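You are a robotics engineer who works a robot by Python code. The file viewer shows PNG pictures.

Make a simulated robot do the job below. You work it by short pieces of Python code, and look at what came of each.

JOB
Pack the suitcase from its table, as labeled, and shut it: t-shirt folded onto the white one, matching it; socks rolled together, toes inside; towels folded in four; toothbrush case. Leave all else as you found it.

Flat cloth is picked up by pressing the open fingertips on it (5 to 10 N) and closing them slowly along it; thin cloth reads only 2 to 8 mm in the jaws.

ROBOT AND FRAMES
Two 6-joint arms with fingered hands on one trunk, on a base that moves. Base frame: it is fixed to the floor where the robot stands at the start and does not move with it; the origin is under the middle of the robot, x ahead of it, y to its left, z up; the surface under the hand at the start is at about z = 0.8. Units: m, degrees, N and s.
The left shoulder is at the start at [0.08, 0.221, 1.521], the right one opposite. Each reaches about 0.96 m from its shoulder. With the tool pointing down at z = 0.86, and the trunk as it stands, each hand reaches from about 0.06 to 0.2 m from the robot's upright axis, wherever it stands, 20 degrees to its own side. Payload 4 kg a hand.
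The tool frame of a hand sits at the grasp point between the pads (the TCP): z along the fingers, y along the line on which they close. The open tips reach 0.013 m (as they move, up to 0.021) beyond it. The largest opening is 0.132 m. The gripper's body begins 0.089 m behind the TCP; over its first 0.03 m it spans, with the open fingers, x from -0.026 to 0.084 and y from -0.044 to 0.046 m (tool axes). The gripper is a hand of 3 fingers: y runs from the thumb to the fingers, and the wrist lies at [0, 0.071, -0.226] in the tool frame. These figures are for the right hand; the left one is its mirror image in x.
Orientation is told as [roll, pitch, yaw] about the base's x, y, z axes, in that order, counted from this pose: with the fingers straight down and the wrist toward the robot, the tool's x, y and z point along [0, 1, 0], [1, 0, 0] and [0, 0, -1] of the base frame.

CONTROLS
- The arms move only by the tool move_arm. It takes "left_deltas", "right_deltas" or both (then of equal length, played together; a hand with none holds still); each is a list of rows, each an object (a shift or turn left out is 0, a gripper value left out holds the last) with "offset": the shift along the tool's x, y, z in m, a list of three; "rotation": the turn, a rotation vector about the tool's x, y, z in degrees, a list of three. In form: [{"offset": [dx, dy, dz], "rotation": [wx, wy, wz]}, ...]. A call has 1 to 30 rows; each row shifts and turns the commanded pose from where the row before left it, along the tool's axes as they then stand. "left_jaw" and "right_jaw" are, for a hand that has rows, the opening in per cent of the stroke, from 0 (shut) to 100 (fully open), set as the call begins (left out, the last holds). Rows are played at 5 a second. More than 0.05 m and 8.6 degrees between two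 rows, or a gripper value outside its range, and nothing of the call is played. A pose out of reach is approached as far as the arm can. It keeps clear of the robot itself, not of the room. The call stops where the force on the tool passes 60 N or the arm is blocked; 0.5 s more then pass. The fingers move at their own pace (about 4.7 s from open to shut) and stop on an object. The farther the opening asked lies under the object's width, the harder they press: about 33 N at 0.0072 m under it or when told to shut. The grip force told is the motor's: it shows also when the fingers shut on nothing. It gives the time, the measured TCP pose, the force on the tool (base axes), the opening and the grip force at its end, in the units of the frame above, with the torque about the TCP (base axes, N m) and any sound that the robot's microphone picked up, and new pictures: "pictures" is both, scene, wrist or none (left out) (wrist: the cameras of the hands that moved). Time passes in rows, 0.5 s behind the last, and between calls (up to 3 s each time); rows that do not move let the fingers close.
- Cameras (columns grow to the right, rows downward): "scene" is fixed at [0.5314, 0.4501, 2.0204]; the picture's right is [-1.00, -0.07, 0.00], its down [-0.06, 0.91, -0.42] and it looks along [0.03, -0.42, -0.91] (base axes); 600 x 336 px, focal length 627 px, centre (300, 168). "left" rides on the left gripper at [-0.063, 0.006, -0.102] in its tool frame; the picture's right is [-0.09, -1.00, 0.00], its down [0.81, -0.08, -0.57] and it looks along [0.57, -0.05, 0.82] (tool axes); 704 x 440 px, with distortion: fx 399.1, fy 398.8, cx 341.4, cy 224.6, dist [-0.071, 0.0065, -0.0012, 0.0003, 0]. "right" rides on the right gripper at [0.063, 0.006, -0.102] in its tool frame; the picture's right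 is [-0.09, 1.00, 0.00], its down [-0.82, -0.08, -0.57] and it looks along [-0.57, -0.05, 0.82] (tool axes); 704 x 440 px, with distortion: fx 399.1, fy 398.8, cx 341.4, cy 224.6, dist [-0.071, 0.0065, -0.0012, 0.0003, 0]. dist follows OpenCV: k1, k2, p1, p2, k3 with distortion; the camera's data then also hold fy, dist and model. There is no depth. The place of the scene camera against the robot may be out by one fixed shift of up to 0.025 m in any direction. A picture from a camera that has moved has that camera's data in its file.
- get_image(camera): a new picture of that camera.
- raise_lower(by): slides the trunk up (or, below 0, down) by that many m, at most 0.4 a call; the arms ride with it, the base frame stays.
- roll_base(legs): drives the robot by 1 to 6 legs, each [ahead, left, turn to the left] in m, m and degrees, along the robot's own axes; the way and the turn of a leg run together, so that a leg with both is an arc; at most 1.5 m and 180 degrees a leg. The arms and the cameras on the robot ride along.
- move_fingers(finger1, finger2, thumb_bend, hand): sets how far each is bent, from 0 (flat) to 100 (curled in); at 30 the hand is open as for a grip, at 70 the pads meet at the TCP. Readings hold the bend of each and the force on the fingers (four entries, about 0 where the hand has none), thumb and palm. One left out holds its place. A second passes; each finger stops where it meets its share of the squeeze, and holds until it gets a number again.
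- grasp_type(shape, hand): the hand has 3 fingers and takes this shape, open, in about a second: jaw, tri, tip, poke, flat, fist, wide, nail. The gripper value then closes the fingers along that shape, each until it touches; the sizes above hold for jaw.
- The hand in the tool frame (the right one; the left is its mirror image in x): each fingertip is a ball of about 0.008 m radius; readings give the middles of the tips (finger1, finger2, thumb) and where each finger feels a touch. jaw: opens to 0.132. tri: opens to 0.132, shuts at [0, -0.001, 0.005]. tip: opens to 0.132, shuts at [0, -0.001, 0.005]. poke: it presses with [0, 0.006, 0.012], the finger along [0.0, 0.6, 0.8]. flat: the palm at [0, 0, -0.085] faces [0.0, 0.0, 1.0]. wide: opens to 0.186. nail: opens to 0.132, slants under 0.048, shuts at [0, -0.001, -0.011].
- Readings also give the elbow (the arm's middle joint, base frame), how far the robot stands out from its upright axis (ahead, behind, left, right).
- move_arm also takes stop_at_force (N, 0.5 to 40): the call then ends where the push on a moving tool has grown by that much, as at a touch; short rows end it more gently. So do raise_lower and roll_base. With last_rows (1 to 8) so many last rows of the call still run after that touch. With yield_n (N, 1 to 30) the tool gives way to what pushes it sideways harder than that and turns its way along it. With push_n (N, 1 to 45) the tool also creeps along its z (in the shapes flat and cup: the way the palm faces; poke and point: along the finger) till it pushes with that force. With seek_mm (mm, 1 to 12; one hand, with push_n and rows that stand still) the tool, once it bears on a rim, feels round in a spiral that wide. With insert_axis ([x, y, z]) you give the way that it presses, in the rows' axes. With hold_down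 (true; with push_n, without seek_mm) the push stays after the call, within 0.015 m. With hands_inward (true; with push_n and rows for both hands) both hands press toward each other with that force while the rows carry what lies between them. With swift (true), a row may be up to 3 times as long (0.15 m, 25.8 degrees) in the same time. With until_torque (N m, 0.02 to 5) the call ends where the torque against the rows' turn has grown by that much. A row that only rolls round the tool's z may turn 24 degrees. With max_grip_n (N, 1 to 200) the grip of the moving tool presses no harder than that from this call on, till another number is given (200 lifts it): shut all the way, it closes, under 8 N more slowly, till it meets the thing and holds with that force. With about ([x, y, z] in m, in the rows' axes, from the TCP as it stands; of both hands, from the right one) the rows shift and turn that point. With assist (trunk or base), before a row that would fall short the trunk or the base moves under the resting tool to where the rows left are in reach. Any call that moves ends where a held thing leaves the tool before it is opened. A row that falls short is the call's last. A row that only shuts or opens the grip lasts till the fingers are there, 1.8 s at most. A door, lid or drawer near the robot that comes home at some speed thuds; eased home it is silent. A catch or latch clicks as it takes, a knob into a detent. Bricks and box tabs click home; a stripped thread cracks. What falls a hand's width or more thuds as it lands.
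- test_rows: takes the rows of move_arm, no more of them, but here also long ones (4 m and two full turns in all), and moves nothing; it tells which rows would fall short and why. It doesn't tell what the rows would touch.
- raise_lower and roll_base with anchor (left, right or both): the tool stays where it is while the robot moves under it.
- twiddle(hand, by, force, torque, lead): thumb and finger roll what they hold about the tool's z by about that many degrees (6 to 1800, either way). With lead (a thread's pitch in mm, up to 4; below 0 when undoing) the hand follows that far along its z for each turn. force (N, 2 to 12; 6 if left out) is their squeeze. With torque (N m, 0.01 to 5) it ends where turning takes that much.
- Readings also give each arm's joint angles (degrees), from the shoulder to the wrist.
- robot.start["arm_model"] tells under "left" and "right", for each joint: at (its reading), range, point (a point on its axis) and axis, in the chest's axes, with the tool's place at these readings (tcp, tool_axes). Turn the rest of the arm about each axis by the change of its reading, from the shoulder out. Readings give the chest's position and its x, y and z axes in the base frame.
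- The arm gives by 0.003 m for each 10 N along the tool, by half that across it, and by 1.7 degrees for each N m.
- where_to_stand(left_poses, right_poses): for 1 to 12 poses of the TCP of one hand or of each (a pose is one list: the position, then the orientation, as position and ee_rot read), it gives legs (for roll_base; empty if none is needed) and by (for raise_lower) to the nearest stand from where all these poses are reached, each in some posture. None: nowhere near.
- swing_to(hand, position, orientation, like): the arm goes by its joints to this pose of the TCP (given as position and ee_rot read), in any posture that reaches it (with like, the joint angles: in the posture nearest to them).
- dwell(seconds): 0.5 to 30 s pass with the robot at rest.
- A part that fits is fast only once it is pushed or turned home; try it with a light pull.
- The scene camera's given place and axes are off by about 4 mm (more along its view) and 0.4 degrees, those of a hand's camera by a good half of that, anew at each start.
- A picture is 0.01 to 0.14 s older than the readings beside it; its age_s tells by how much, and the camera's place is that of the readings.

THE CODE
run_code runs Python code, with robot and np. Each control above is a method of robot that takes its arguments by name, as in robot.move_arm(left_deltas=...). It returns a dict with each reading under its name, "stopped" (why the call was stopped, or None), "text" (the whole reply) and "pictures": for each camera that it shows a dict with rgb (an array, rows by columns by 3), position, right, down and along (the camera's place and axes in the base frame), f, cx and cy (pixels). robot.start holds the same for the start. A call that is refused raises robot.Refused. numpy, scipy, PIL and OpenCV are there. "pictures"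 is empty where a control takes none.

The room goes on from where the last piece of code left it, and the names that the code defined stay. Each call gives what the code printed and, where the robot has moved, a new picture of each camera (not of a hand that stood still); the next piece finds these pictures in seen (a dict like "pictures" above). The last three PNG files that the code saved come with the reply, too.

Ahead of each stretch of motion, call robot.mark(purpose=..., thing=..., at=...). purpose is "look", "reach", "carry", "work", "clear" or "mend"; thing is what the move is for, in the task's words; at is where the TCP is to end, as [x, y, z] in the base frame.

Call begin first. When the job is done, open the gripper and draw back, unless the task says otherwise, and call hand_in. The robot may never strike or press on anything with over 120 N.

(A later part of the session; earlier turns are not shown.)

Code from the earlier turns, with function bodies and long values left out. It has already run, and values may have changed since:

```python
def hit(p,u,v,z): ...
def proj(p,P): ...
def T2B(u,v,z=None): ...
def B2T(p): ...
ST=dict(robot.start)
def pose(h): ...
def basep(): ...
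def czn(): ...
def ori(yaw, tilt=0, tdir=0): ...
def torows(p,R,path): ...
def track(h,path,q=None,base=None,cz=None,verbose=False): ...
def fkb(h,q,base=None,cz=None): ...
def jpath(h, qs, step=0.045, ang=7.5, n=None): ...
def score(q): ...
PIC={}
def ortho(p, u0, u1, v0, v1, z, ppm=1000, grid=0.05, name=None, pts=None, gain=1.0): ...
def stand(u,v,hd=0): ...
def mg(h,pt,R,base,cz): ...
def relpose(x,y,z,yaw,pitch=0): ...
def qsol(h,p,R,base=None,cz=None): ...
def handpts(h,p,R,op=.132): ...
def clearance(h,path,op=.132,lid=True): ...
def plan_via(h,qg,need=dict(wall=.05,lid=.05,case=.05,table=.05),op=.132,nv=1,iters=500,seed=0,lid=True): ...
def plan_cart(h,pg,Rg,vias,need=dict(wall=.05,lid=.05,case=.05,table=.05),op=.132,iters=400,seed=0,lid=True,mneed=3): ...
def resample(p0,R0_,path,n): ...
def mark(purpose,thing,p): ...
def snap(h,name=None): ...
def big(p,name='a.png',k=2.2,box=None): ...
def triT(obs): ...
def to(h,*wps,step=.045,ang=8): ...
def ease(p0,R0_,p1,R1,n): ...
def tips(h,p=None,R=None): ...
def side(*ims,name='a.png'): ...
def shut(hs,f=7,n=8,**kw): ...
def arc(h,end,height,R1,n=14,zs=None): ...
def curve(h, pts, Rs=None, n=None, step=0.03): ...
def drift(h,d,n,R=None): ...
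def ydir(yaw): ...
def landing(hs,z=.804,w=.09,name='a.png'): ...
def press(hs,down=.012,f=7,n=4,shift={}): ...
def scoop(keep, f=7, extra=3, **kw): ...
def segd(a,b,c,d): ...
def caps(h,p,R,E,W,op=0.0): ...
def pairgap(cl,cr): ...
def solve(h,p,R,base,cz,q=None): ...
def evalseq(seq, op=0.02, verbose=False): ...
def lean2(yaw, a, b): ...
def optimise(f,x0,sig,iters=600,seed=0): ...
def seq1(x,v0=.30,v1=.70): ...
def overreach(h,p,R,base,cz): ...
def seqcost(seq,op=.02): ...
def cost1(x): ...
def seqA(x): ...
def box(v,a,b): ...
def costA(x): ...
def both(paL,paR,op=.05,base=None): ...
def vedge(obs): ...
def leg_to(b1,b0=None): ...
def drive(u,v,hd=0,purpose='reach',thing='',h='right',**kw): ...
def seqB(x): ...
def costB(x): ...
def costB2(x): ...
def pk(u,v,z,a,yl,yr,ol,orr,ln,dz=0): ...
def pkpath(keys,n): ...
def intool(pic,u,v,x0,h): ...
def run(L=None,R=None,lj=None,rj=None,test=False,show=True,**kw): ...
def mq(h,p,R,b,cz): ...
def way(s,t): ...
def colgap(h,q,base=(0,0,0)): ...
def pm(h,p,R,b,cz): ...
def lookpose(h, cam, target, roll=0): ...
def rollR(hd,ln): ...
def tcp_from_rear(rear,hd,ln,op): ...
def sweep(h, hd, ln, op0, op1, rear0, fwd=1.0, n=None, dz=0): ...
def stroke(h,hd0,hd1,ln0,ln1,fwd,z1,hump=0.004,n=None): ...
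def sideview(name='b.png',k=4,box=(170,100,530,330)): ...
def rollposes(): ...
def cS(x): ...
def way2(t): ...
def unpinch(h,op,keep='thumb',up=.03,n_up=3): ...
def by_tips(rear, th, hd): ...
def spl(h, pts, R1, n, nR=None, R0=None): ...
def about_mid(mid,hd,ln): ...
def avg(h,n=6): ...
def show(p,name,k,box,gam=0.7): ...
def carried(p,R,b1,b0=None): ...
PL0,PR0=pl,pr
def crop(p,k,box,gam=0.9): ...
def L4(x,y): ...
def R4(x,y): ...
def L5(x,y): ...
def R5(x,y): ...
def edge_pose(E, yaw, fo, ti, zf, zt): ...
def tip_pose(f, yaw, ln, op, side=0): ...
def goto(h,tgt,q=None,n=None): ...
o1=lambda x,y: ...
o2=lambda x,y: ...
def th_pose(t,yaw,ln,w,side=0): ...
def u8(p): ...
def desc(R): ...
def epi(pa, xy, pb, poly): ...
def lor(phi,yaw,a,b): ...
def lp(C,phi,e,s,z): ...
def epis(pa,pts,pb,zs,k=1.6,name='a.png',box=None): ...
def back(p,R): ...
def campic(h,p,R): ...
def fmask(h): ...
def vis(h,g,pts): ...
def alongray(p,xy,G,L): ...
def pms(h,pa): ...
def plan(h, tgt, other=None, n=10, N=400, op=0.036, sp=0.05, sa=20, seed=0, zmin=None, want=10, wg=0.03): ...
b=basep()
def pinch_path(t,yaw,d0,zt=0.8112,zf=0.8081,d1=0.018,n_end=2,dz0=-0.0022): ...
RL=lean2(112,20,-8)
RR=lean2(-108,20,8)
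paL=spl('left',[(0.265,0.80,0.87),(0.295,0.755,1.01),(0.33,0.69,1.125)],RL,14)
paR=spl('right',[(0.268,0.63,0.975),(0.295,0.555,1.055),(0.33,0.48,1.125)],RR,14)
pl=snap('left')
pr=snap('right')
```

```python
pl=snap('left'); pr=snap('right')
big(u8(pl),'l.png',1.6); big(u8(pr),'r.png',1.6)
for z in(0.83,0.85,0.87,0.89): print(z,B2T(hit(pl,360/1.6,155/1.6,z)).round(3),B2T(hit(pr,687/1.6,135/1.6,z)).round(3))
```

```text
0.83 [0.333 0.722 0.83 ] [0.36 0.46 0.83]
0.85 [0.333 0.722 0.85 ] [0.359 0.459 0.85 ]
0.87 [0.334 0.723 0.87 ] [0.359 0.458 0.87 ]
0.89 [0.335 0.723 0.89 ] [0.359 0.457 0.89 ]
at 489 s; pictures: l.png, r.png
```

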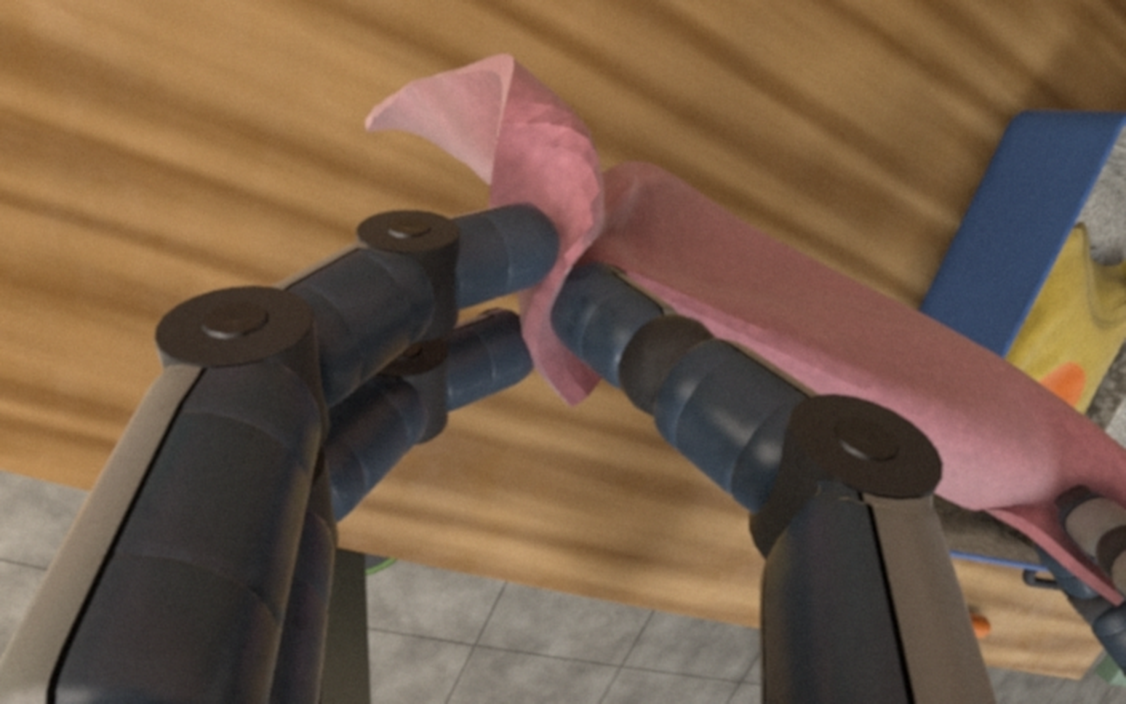

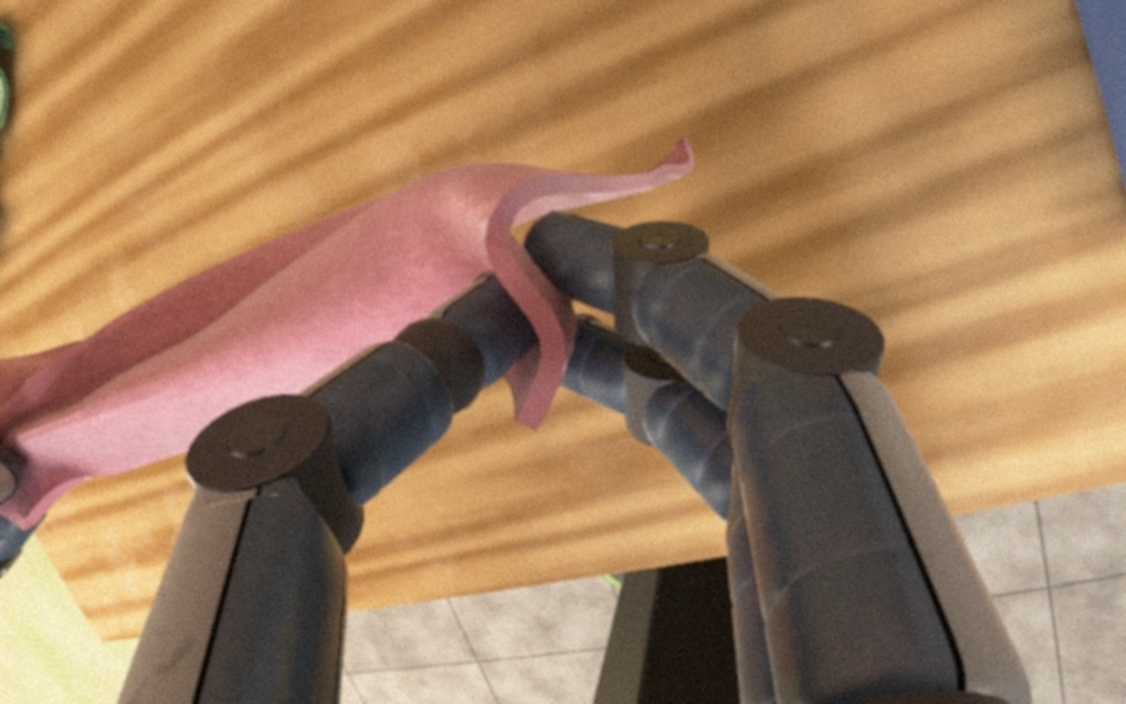

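```python
prof=[(0.335,1.085),(0.39,1.045),(0.465,0.985),(0.545,0.925)]
paL=curve('left',[(u,0.686,z) for u,z in prof],[None,None,None,lean2(112,14,-8)],n=16)
paR=curve('right',[(u,0.482,z) for u,z in prof],[None,None,None,lean2(-108,14,8)],n=16)
print(pms('left',paL),pms('right',paR),[round(float(np.linalg.norm(a[0]-b_[0])),3) for a,b_ in zip(paL,paR)])
assert min(pms('left',paL)+pms('right',paR))>4
mark('work','pink towel',paL[-1][0])
r=run(L=paL,R=paR)
pl=avg('left',3); pr=avg('right',3)
big(u8(pl),'l.png',1.6); big(u8(pr),'r.png',1.6)
side(ortho(u8(pl),0.28,0.62,0.40,0.80,0.804,ppm=1800,grid=0.05),ortho(u8(pr),0.28,0.62,0.40,0.80,0.804,ppm=1800,grid=0.05),name='a.png')
```

```text
[13, 15, 18, 22, 26, 29, 33, 37, 41, 42, 44, 45, 46, 47, 49, 46] [13, 15, 17, 20, 22, 24, 26, 28, 29, 31, 33, 34, 35, 37, 38, 40] [0.205, 0.204, 0.204, 0.204, 0.204, 0.204, 0.204, 0.204, 0.204, 0.204, 0.204, 0.204, 0.204, 0.204, 0.204, 0.204]
t 492.5 stopped None base [-0.3529, 0.5532, 17.8] cz 1.442
  left T [0.546  0.6878 0.9262] rpy [-10.3, 12.3, 129.3] F [0.2, -0.3, -0.2] open 0.0 grip 20.6 q [-7.2, 26.8, 0.0, 70.5, 43.6, -65.0, 108.7]
  right T [0.545  0.4821 0.9256] rpy [11.1, 11.7, -88.8] F [-0.1, 1.6, 0.1] open 0.0 grip 19.2 q [2.4, 27.4, 0.0, 69.5, 48.5, -75.0, 97.2]
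at 492 s; pictures: scene, right, left, l.png, r.png, a.png
```

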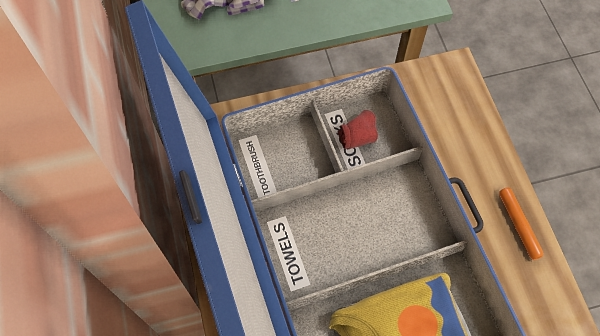

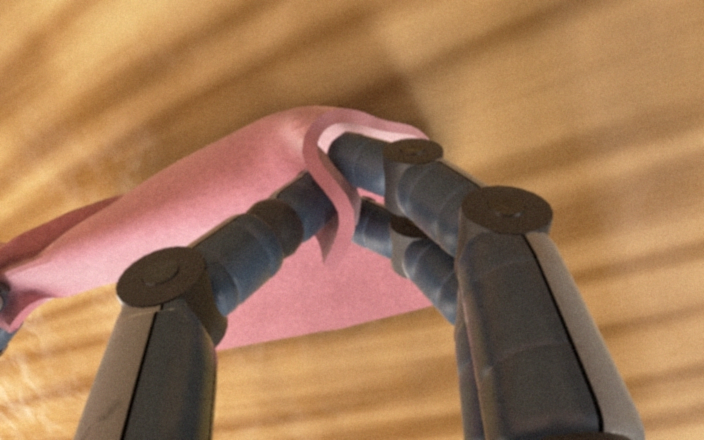

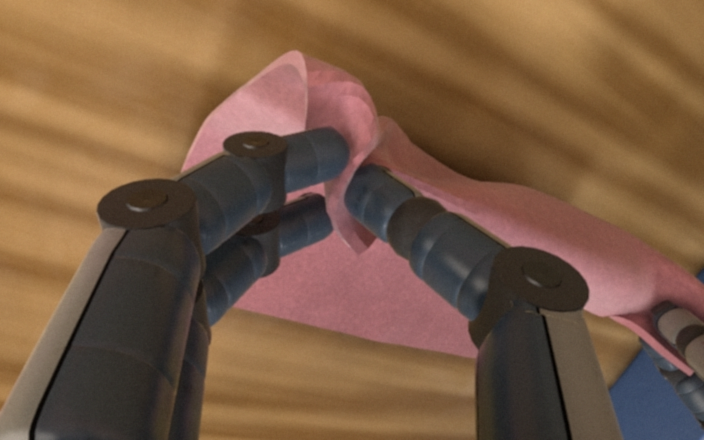

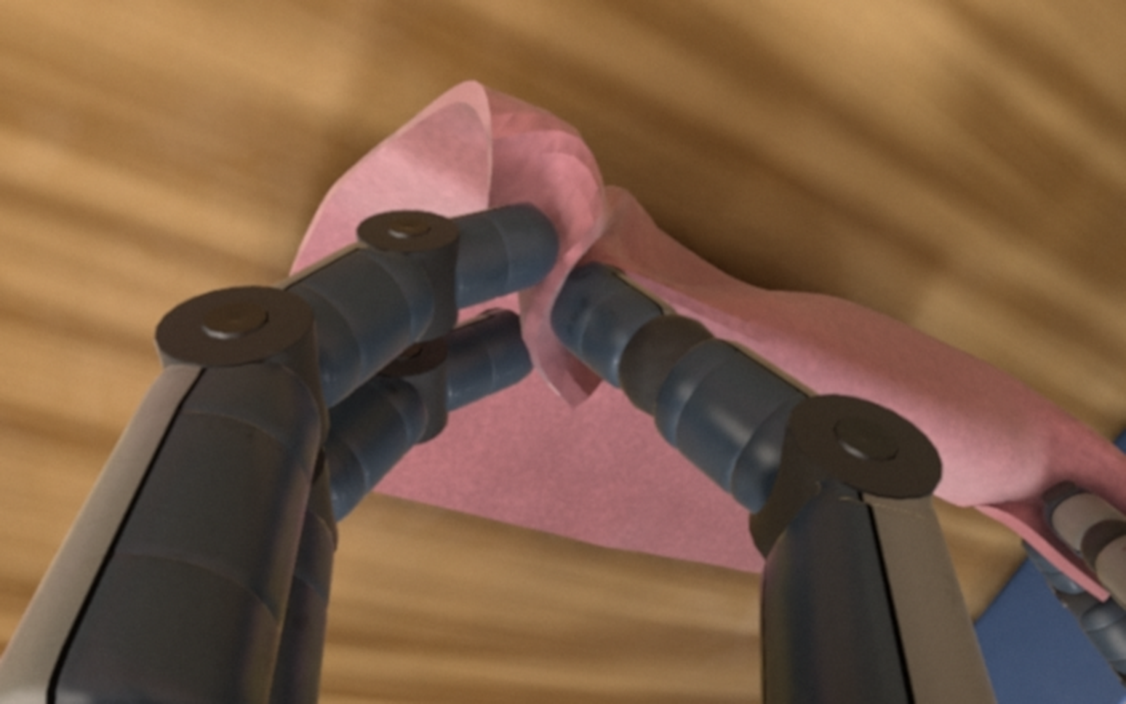

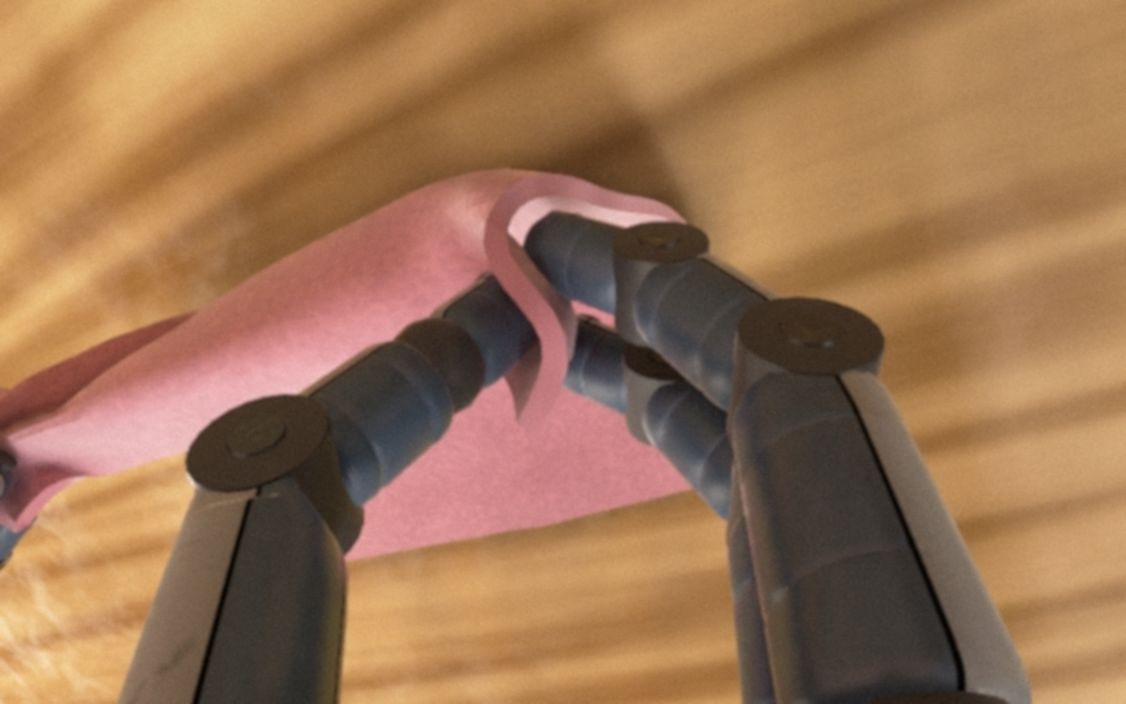

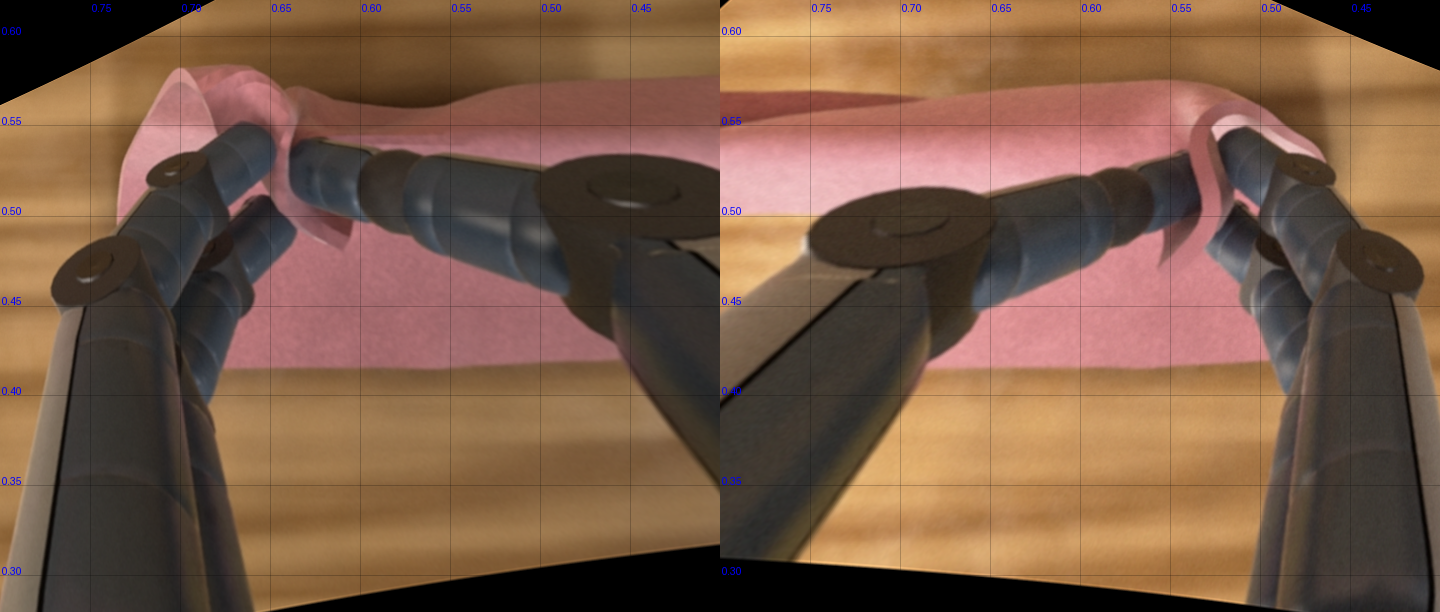

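```python
prof=[(0.505,0.908),(0.466,0.873),(0.445,0.840)]
paL=curve('left',[(u,v,z) for (u,z),v in zip(prof,(0.686,0.684,0.683))],[lean2(110,12,-5),lean2(108,9,-3),lean2(106,6,0)],n=10)
paR=curve('right',[(u-0.002,0.483,z) for u,z in prof],[lean2(-108,14,8),lean2(-108,15,10),lean2(-108,16,12)],n=10)
print(pms('left',paL),pms('right',paR))
mark('work','pink towel',paL[-1][0])
r=run(L=paL,R=paR)
pl=avg('left',3); pr=avg('right',3)
big(u8(pl),'l.png',1.6); big(u8(pr),'r.png',1.6)
side(ortho(u8(pl),0.36,0.58,0.56,0.78,0.805,ppm=3000,grid=0.02),ortho(u8(pr),0.36,0.58,0.40,0.62,0.805,ppm=3000,grid=0.02),name='a.png')
```

```text
[49, 48, 47, 47, 46, 46, 46, 46, 46, 47] [39, 39, 39, 39, 40, 40, 41, 42, 43, 44]
t 495.1 stopped None base [-0.3529, 0.5532, 17.8] cz 1.442
  left T [0.4459 0.6832 0.8392] rpy [-6.0, 1.8, 124.0] F [0.5, 0.5, -0.9] open 0.0003 grip 19.9 q [-11.7, 17.2, 0.0, 73.7, 36.4, -68.1, 108.9]
  right T [0.4427 0.4837 0.8389] rpy [11.7, 16.7, -88.2] F [0.5, 0.2, 0.5] open 0.0 grip 20.0 q [5.0, 10.2, 0.0, 78.1, 56.4, -71.0, 87.0]
at 495 s; pictures: scene, right, left, l.png, r.png, a.png
```

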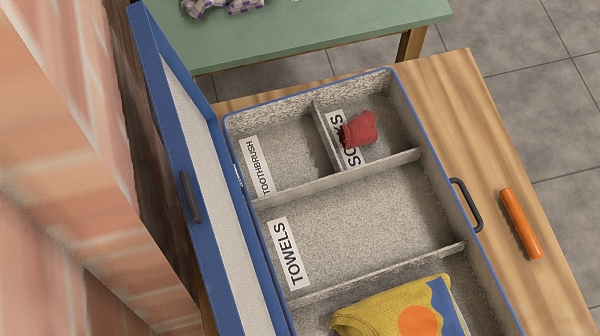

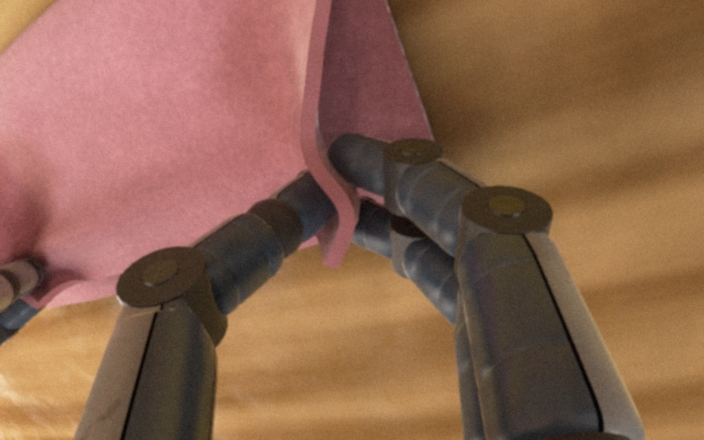

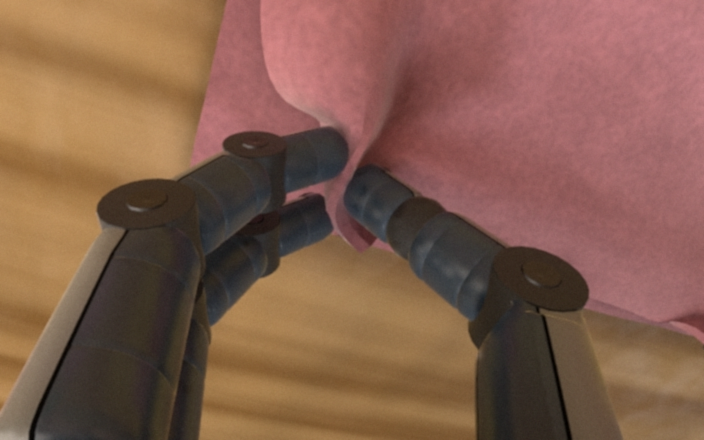

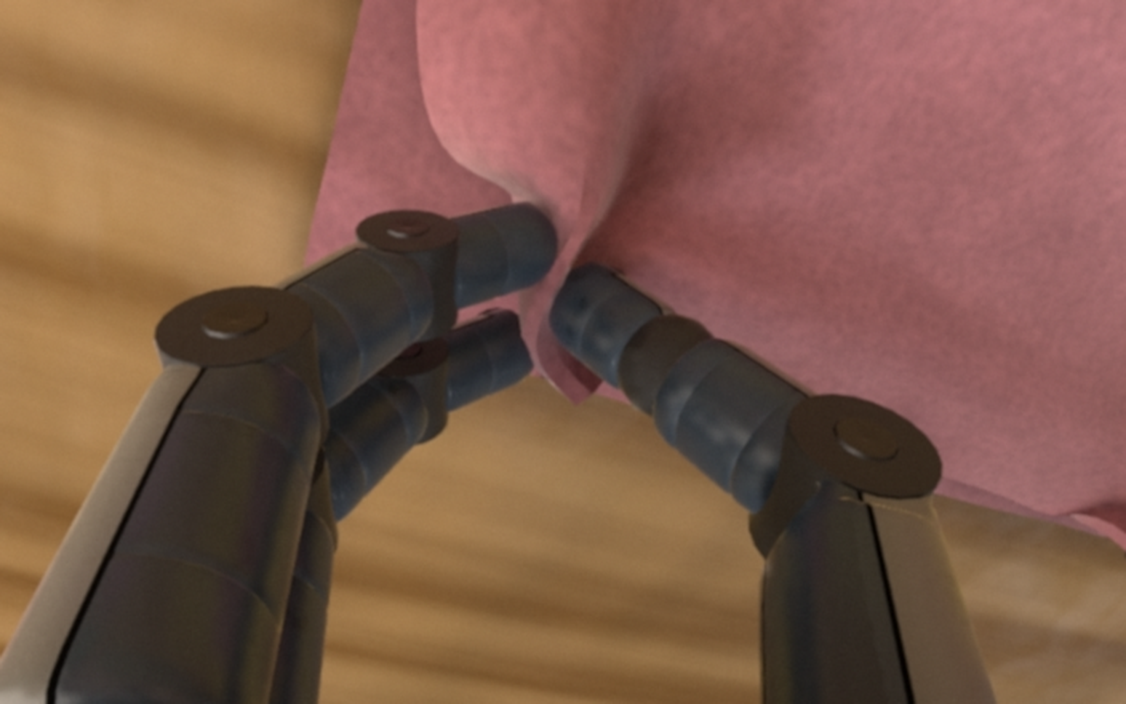

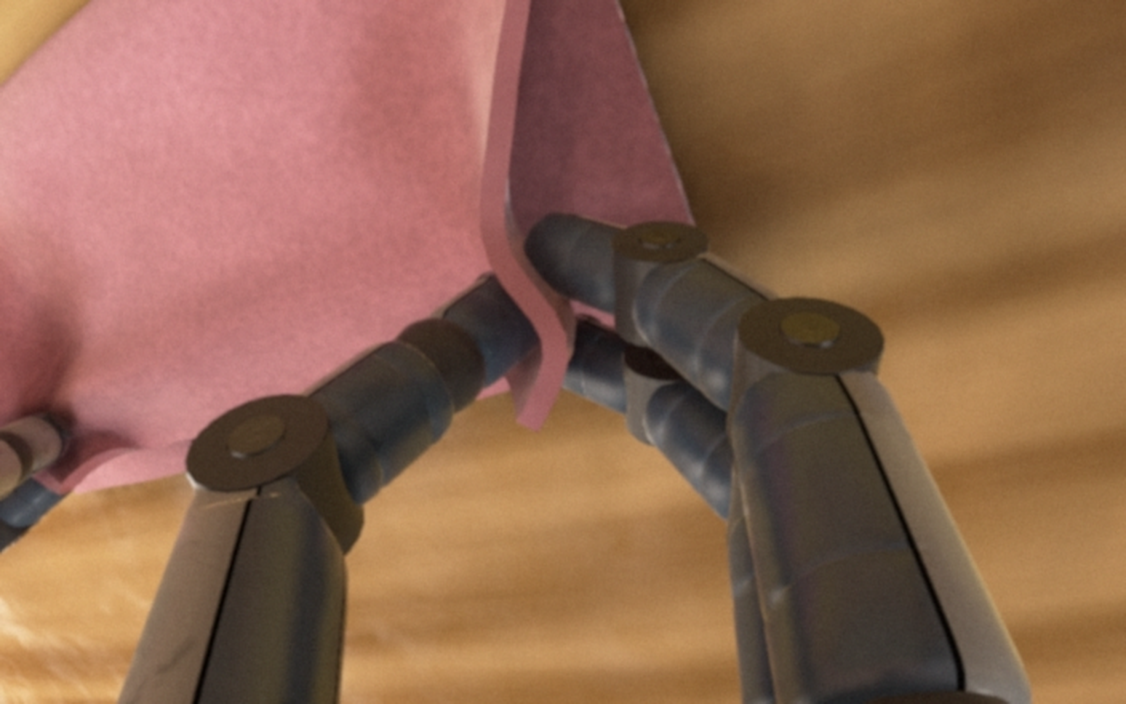

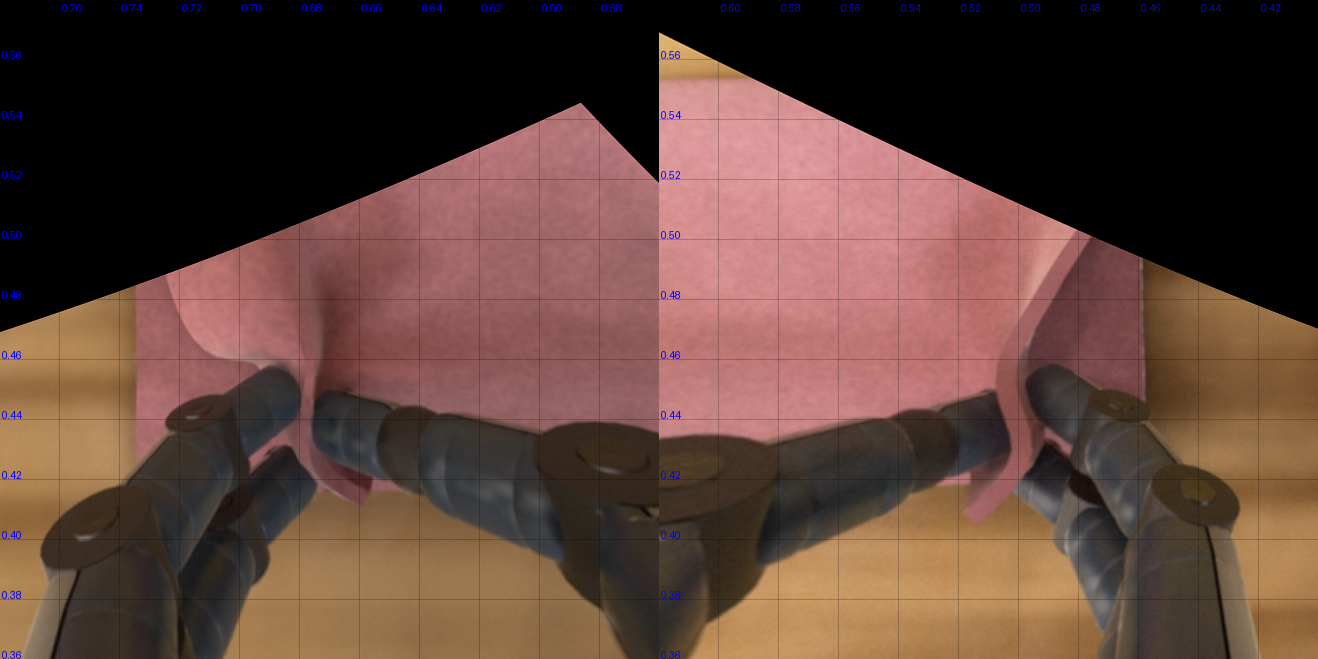

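```python
print(triT([(pl,578/1.6,402/1.6),(pr,62/1.6,494/1.6)]))
for p_,xy in[(pl,(945,481)),(pl,(1000,497)),(pl,(1060,515)),(pl,(960,499)),(pr,(150,449)),(pr,(185,441)),(pr,(130,484))]:
    print(xy,[B2T(hit(p_,xy[0]/1.6,xy[1]/1.6,z)).round(3).tolist() for z in(0.804,0.82,0.828)])
side(crop(pl,5,(560,270,704,370)),crop(pr,5,(0,240,144,340)),name='a.png')
print(tips('left'),tips('right'))
```

```text
(array([0.4309, 0.67  , 0.8384]), [0.0004, 0.0004])
(945, 481) [[0.422, 0.54, 0.804], [0.43, 0.559, 0.82], [0.434, 0.568, 0.828]]
(1000, 497) [[0.423, 0.517, 0.804], [0.431, 0.538, 0.82], [0.435, 0.549, 0.828]]
(1060, 515) [[0.423, 0.489, 0.804], [0.431, 0.513, 0.82], [0.435, 0.526, 0.828]]
(960, 499) [[0.418, 0.53, 0.804], [0.426, 0.55, 0.82], [0.43, 0.559, 0.828]]
(150, 449) [[0.427, 0.67, 0.804], [0.432, 0.644, 0.82], [0.435, 0.63, 0.828]]
(185, 441) [[0.427, 0.649, 0.804], [0.432, 0.625, 0.82], [0.434, 0.613, 0.828]]
(130, 484) [[0.415, 0.695, 0.804], [0.422, 0.666, 0.82], [0.425, 0.651, 0.828]]
[[0.4561 0.6928 0.8351]
 [0.4328 0.6876 0.8325]
 [0.4489 0.6738 0.8358]] [[0.4529 0.4764 0.8339]
 [0.432  0.4836 0.8294]
 [0.4463 0.4912 0.8357]]
at 495 s; pictures: a.png
```

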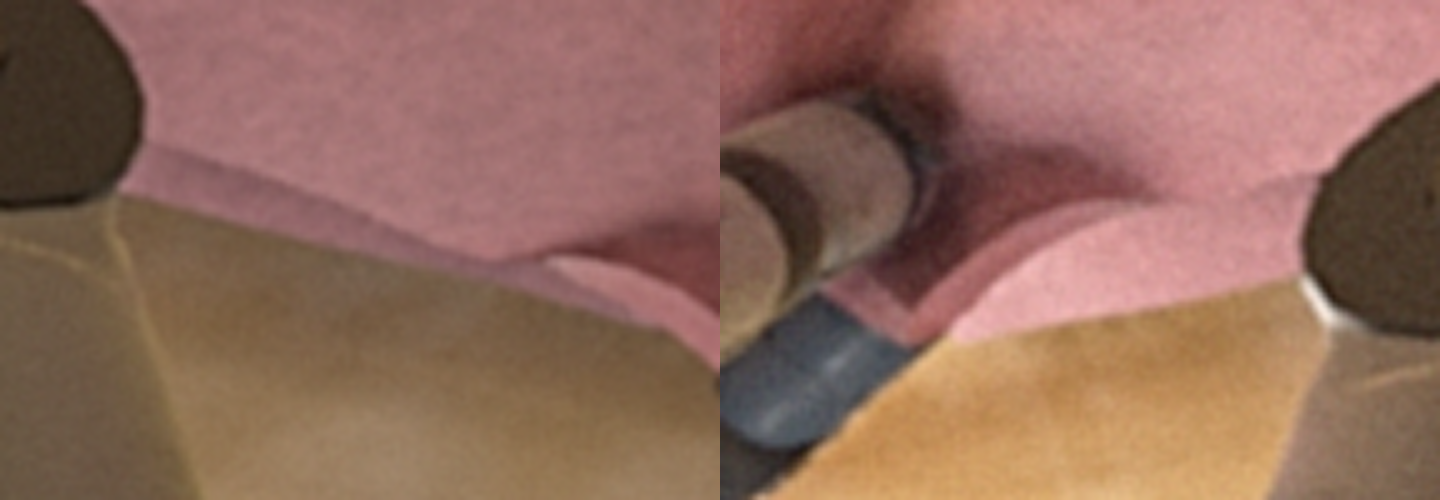

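```python
RL=pose('left')[1];RR=pose('right')[1]
paL=spl('left',[(0.432,0.683,0.8225)],lean2(106,2,0),4);paR=spl('right',[(0.430,0.483,0.8235)],lean2(-108,12,8),4)
mark('work','pink towel',paL[-1][0])
r=run(L=paL,R=paR);print(tips('left'),tips('right'))
def opener(h,op,keep='thumb',n=None):
    p,R=pose(h);n=n or int(np.ceil(op/.0056));d=R[:,1].copy();d[2]=0;d*={'thumb':1,'fingers':-1,None:0}[keep]*op/2
    return [(p+d*min(1,i/np.ceil(op/.0056)),R) for i in range(1,n+2)]
paL=opener('left',0.036);paR=opener('right',0.036)
for pa in(paL,paR):
    p,R=pa[-1];pa+=[(p+np.array([0,0,z]),R) for z in(0.008,0.022,0.045,0.075)]
mark('clear','pink towel',paL[-1][0])
r=run(L=paL,R=paR,lj=27,rj=27)
pl=avg('left',3); pr=avg('right',3)
big(u8(pl),'l.png',1.6); big(u8(pr),'r.png',1.6)
side(ortho(u8(pl),0.36,0.58,0.56,0.78,0.807,ppm=3000,grid=0.02),ortho(u8(pr),0.36,0.58,0.40,0.62,0.807,ppm=3000,grid=0.02),name='a.png')
```

```text
t 496.6 stopped None base [-0.3529, 0.5532, 17.8] cz 1.442
  left T [0.4318 0.6827 0.8234] rpy [-1.7, 0.6, 124.1] F [1.7, 0.0, 0.8] open 0.0003 grip 19.9 q [-11.7, 18.1, 0.0, 70.3, 36.9, -69.5, 110.0]
  right T [0.4304 0.4834 0.8243] rpy [8.9, 11.2, -88.9] F [0.1, 0.6, 1.6] open 0.0 grip 19.9 q [3.1, 10.4, 0.0, 77.7, 50.3, -71.4, 91.3]
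[[0.4417 0.6923 0.8185]
 [0.4183 0.6871 0.8178]
 [0.4345 0.6732 0.8198]] [[0.4402 0.4756 0.8192]
 [0.419  0.4826 0.8156]
 [0.4337 0.4905 0.8202]]
t 499.7 stopped None base [-0.3529, 0.5532, 17.8] cz 1.442
  left T [0.4271 0.7002 0.8975] rpy [-1.7, 0.5, 124.0] F [0.9, 0.0, -1.6] open 0.0372 grip 0.0 q [-9.8, 16.4, 0.0, 85.1, 35.4, -81.3, 116.4]
  right T [0.4249 0.4657 0.8987] rpy [8.8, 11.2, -88.9] F [0.1, 0.6, -0.3] open 0.0366 grip 0.1 q [5.4, 9.3, 0.0, 91.5, 48.4, -81.5, 99.7]
at 500 s; pictures: scene, right, left, l.png, r.png, a.png
```

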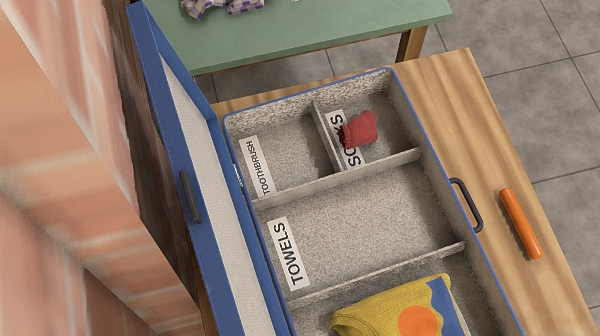

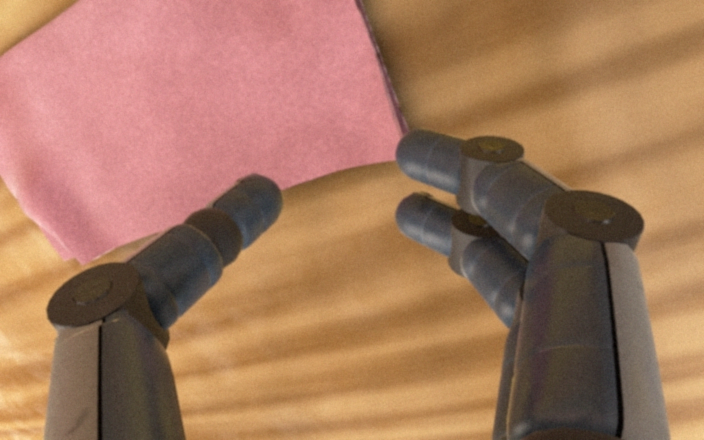

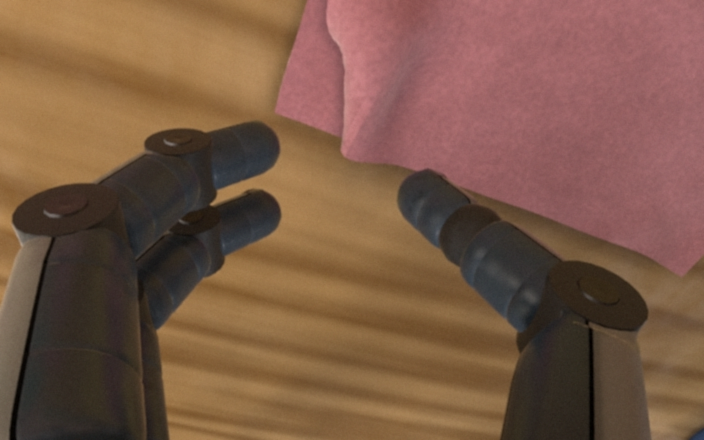

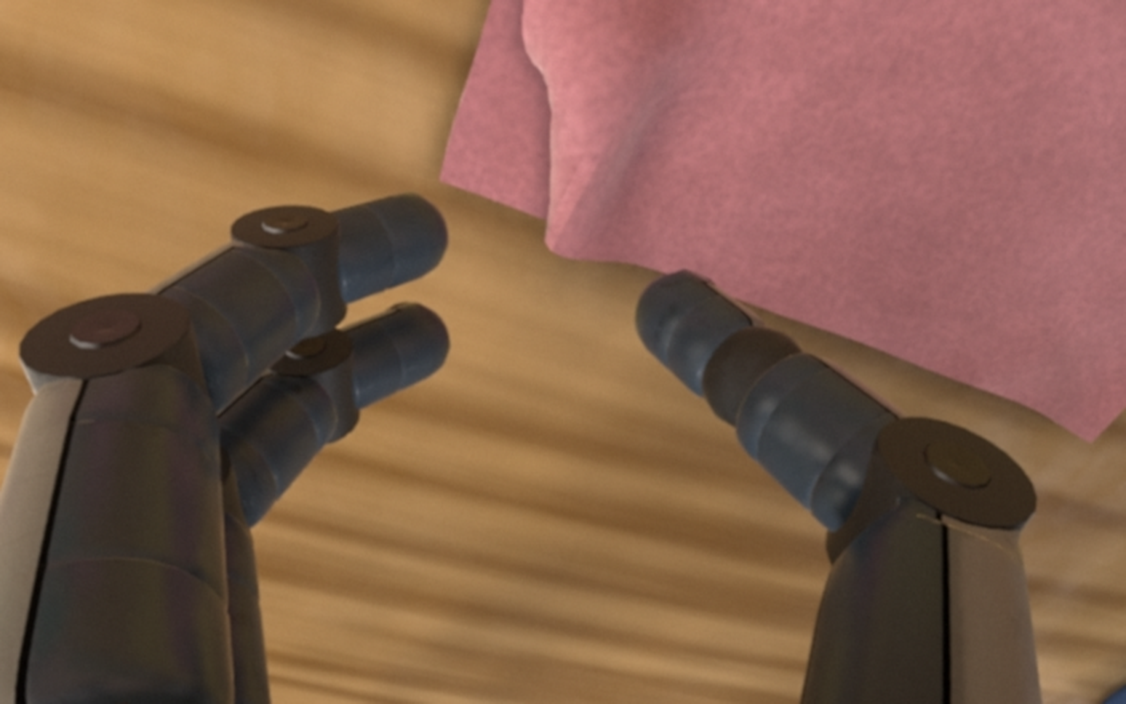

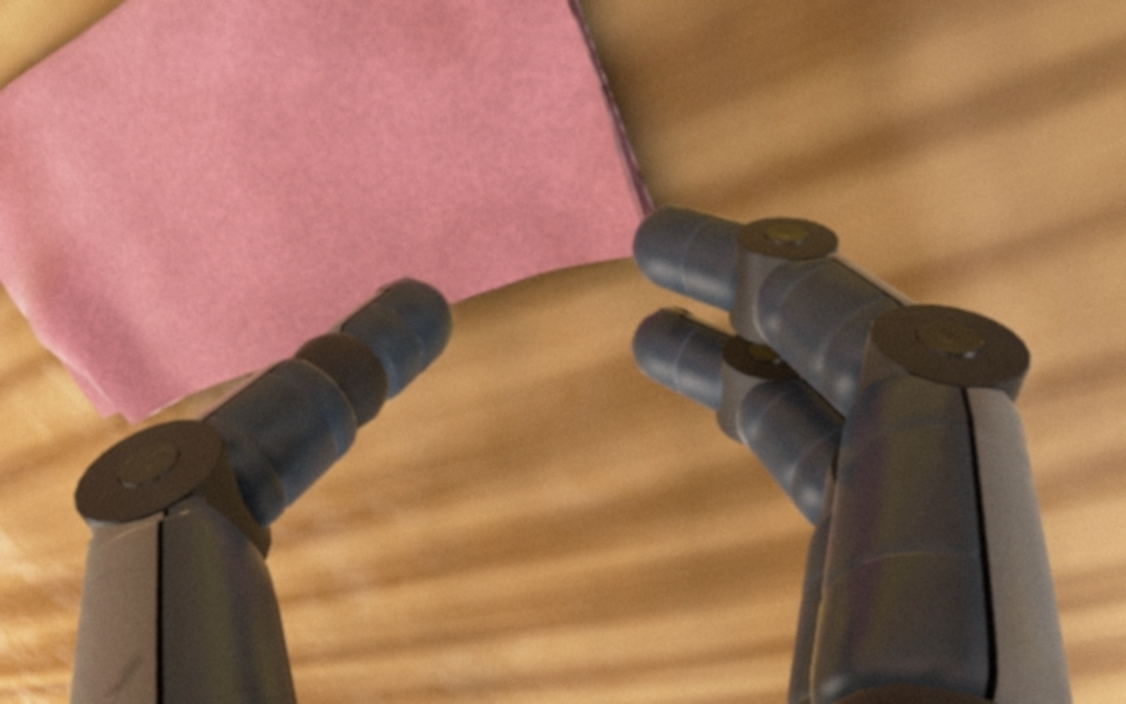

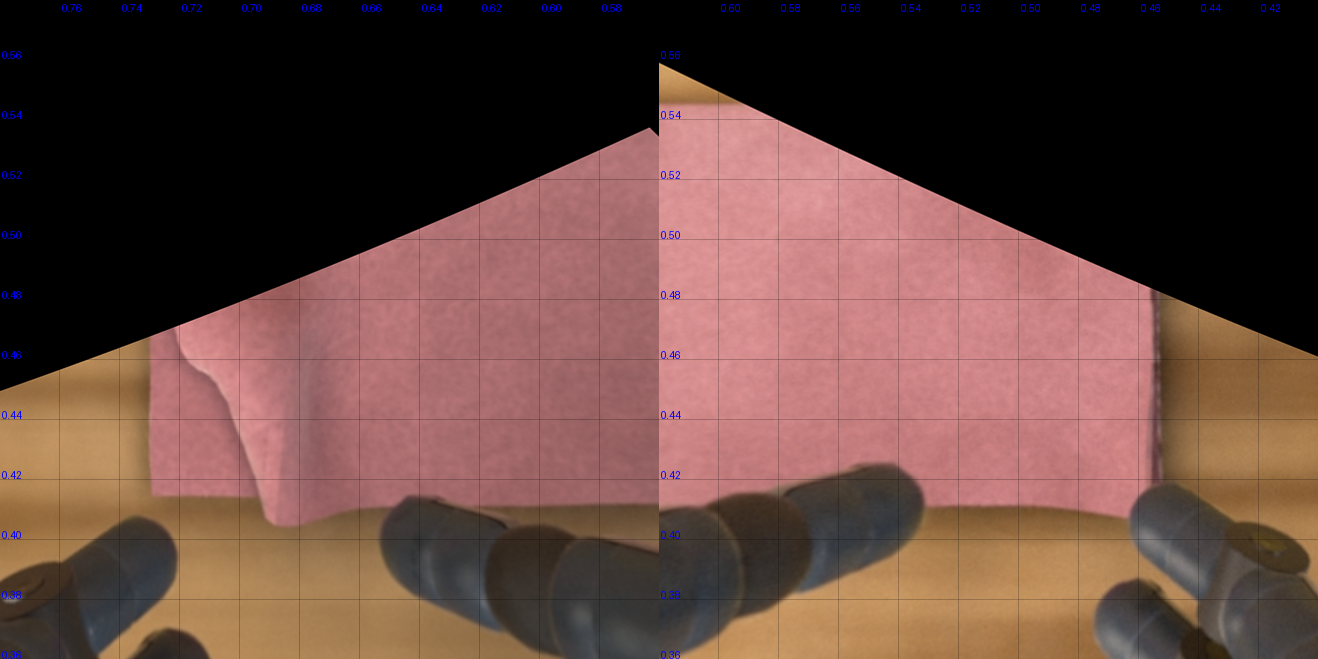

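```python
def boxof(p,pts,m=10):
    q=proj(p,[T2B(*x) for x in pts]);return tuple(int(v) for v in(max(0,q[:,0].min()-m),max(0,q[:,1].min()-m),min(704,q[:,0].max()+m),min(440,q[:,1].max()+m)))
pts=[(u,v,z) for u in(0.49,0.74) for v in(0.94,1.28) for z in(0.8,0.85)]
for p_,nm in((PL0,'a.png'),(PR0,'b.png')):
    bx=boxof(p_,pts,0);print(bx,B2T(p_['position']));show(p_,nm,1200/(bx[2]-bx[0]),bx,gam=0.8)
print(list(PIC.keys())[-15:])
```

```text
(161, 0, 503, 214) [0.3547 1.1199 1.2182]
(0, 0, 273, 231) [0.3526 0.8403 1.2171]
['R14', 'S15', 'L15', 'R15', 'L16', 'R16', 'L17', 'R17', 'L18', 'R18', 'L19', 'R19', 'L20', 'R20', 'l.png']
at 500 s; pictures: a.png, b.png
```

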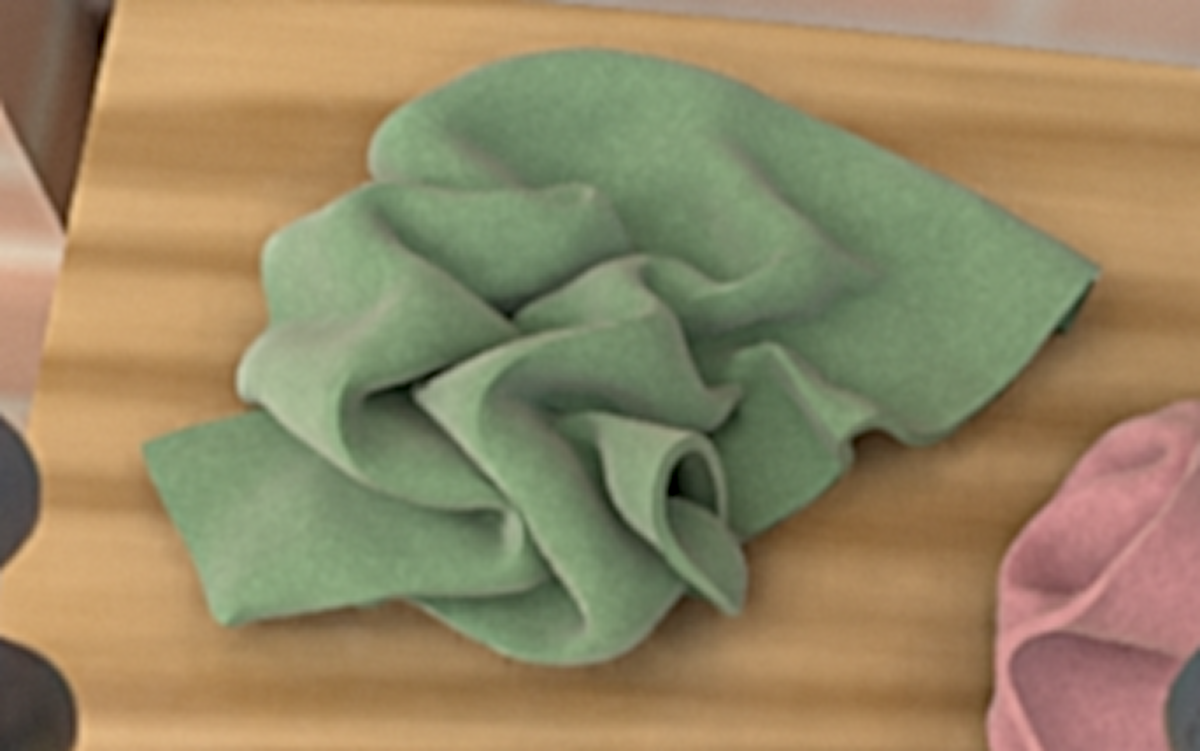

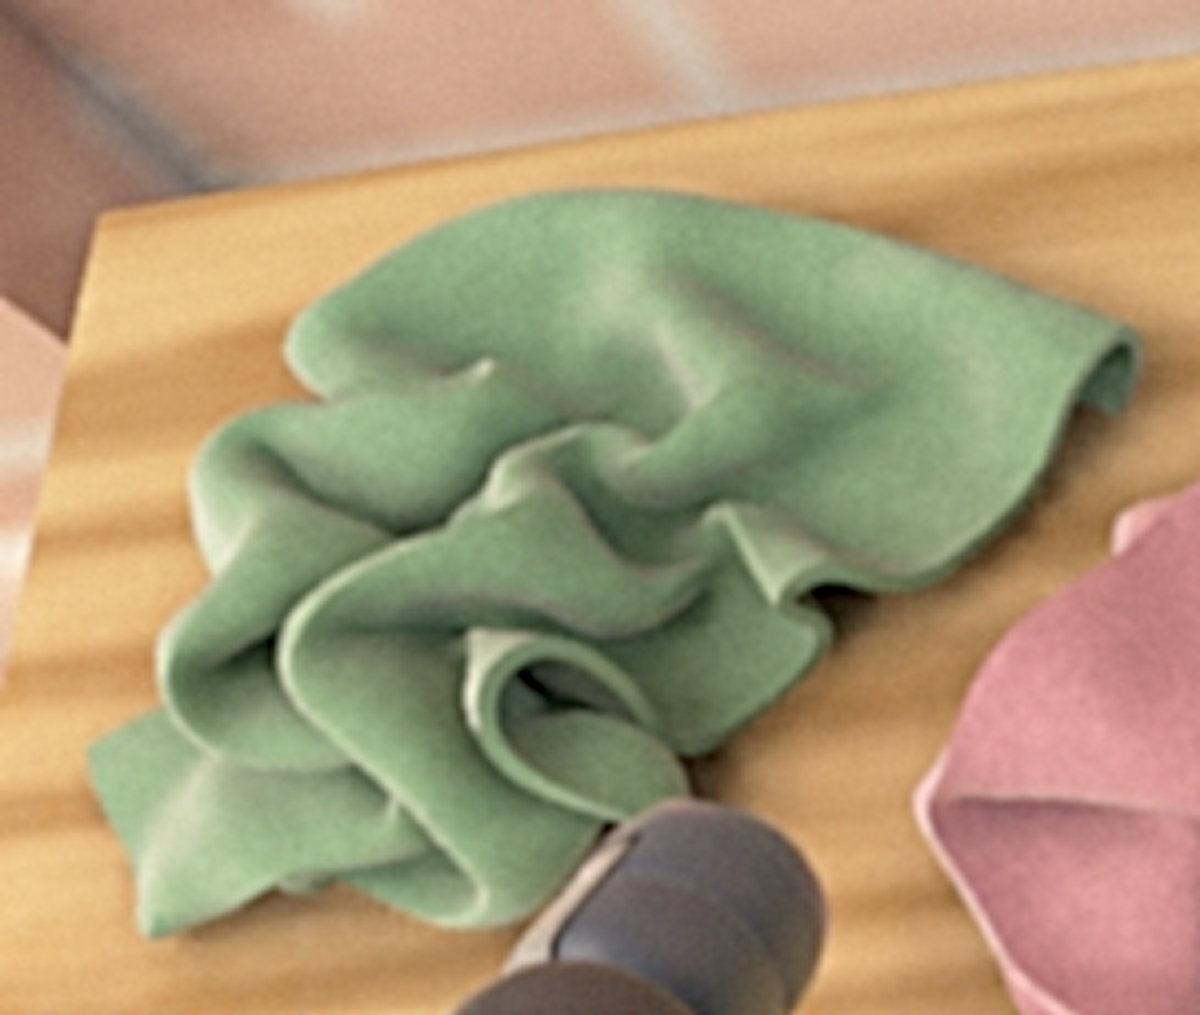

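```python
r=drive(-0.205,0.995,0,'reach','green towel','left')
b=basep();cz=czn();print(ST['stands out'])
G2=np.array([0.52,1.072,0.83])
for P in[(0.47,1.10,0.95),(0.49,1.10,0.93)]:
  for yaw,a,bb in[(90,35,0),(100,40,-10),(80,30,0)]:
    g=(T2B(*P),lean2(yaw,a,bb));print(P,yaw,a,int(pm('left',*g,b,cz)),proj(campic('left',*g),[T2B(*G2),T2B(0.56,1.09,0.856),T2B(0.64,0.96,0.81)]).astype(int).tolist())
for P in[(0.44,0.88,0.96),(0.48,0.90,0.95)]:
  for yaw,a,bb in[(-90,40,20),(-100,45,25),(-110,40,15)]:
    g=(T2B(*P),lean2(yaw,a,bb));print(P,yaw,a,int(pm('right',*g,b,cz)),proj(campic('right',*g),[T2B(*G2),T2B(0.56,1.09,0.856),T2B(0.64,0.96,0.81),T2B(0.45,0.95,0.8)]).astype(int).tolist())
```

```text
t 502.5 stopped None base [-0.5013, 0.88, 17.6] cz 1.442
  left T [0.3863 1.0574 0.8975] rpy [-1.7, 0.6, 124.1] F [-0.3, 0.8, -0.2] open 0.0372 grip 0.2 q [-9.8, 16.3, 0.0, 85.1, 35.4, -81.3, 116.5]
  right T [0.3848 0.8232 0.8992] rpy [8.9, 11.2, -88.8] F [0.2, 0.5, 0.0] open 0.0366 grip 0.0 q [5.4, 9.3, 0.0, 91.6, 48.4, -81.6, 99.8]
  base T [-0.2014  0.9925] -0.6
[0.67, 0.29, 0.3, 0.32]
(0.47, 1.1, 0.95) 90 35 43 [[383, 135], [363, 49], [549, -10]]
(0.47, 1.1, 0.95) 100 40 47 [[333, 149], [327, 64], [480, 44]]
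(0.47, 1.1, 0.95) 80 30 32 [[391, 108], [356, 25], [552, -83]]
(0.49, 1.1, 0.93) 90 35 47 [[387, 162], [365, 71], [565, 1]]
(0.49, 1.1, 0.93) 100 40 50 [[339, 176], [333, 84], [495, 56]]
(0.49, 1.1, 0.93) 80 30 36 [[397, 138], [358, 50], [570, -71]]
(0.44, 0.88, 0.96) -90 40 41 [[183, 129], [146, 72], [328, -23], [333, 220]]
(0.44, 0.88, 0.96) -100 45 43 [[233, 166], [196, 118], [351, 2], [379, 236]]
(0.44, 0.88, 0.96) -110 40 41 [[200, 183], [151, 142], [285, -4], [363, 222]]
(0.48, 0.9, 0.95) -90 40 45 [[190, 175], [150, 114], [345, 11], [352, 277]]
(0.48, 0.9, 0.95) -100 45 49 [[240, 207], [200, 155], [369, 31], [401, 291]]
(0.48, 0.9, 0.95) -110 40 48 [[218, 222], [165, 179], [310, 22], [397, 271]]
at 503 s; pictures: scene, right, left
```

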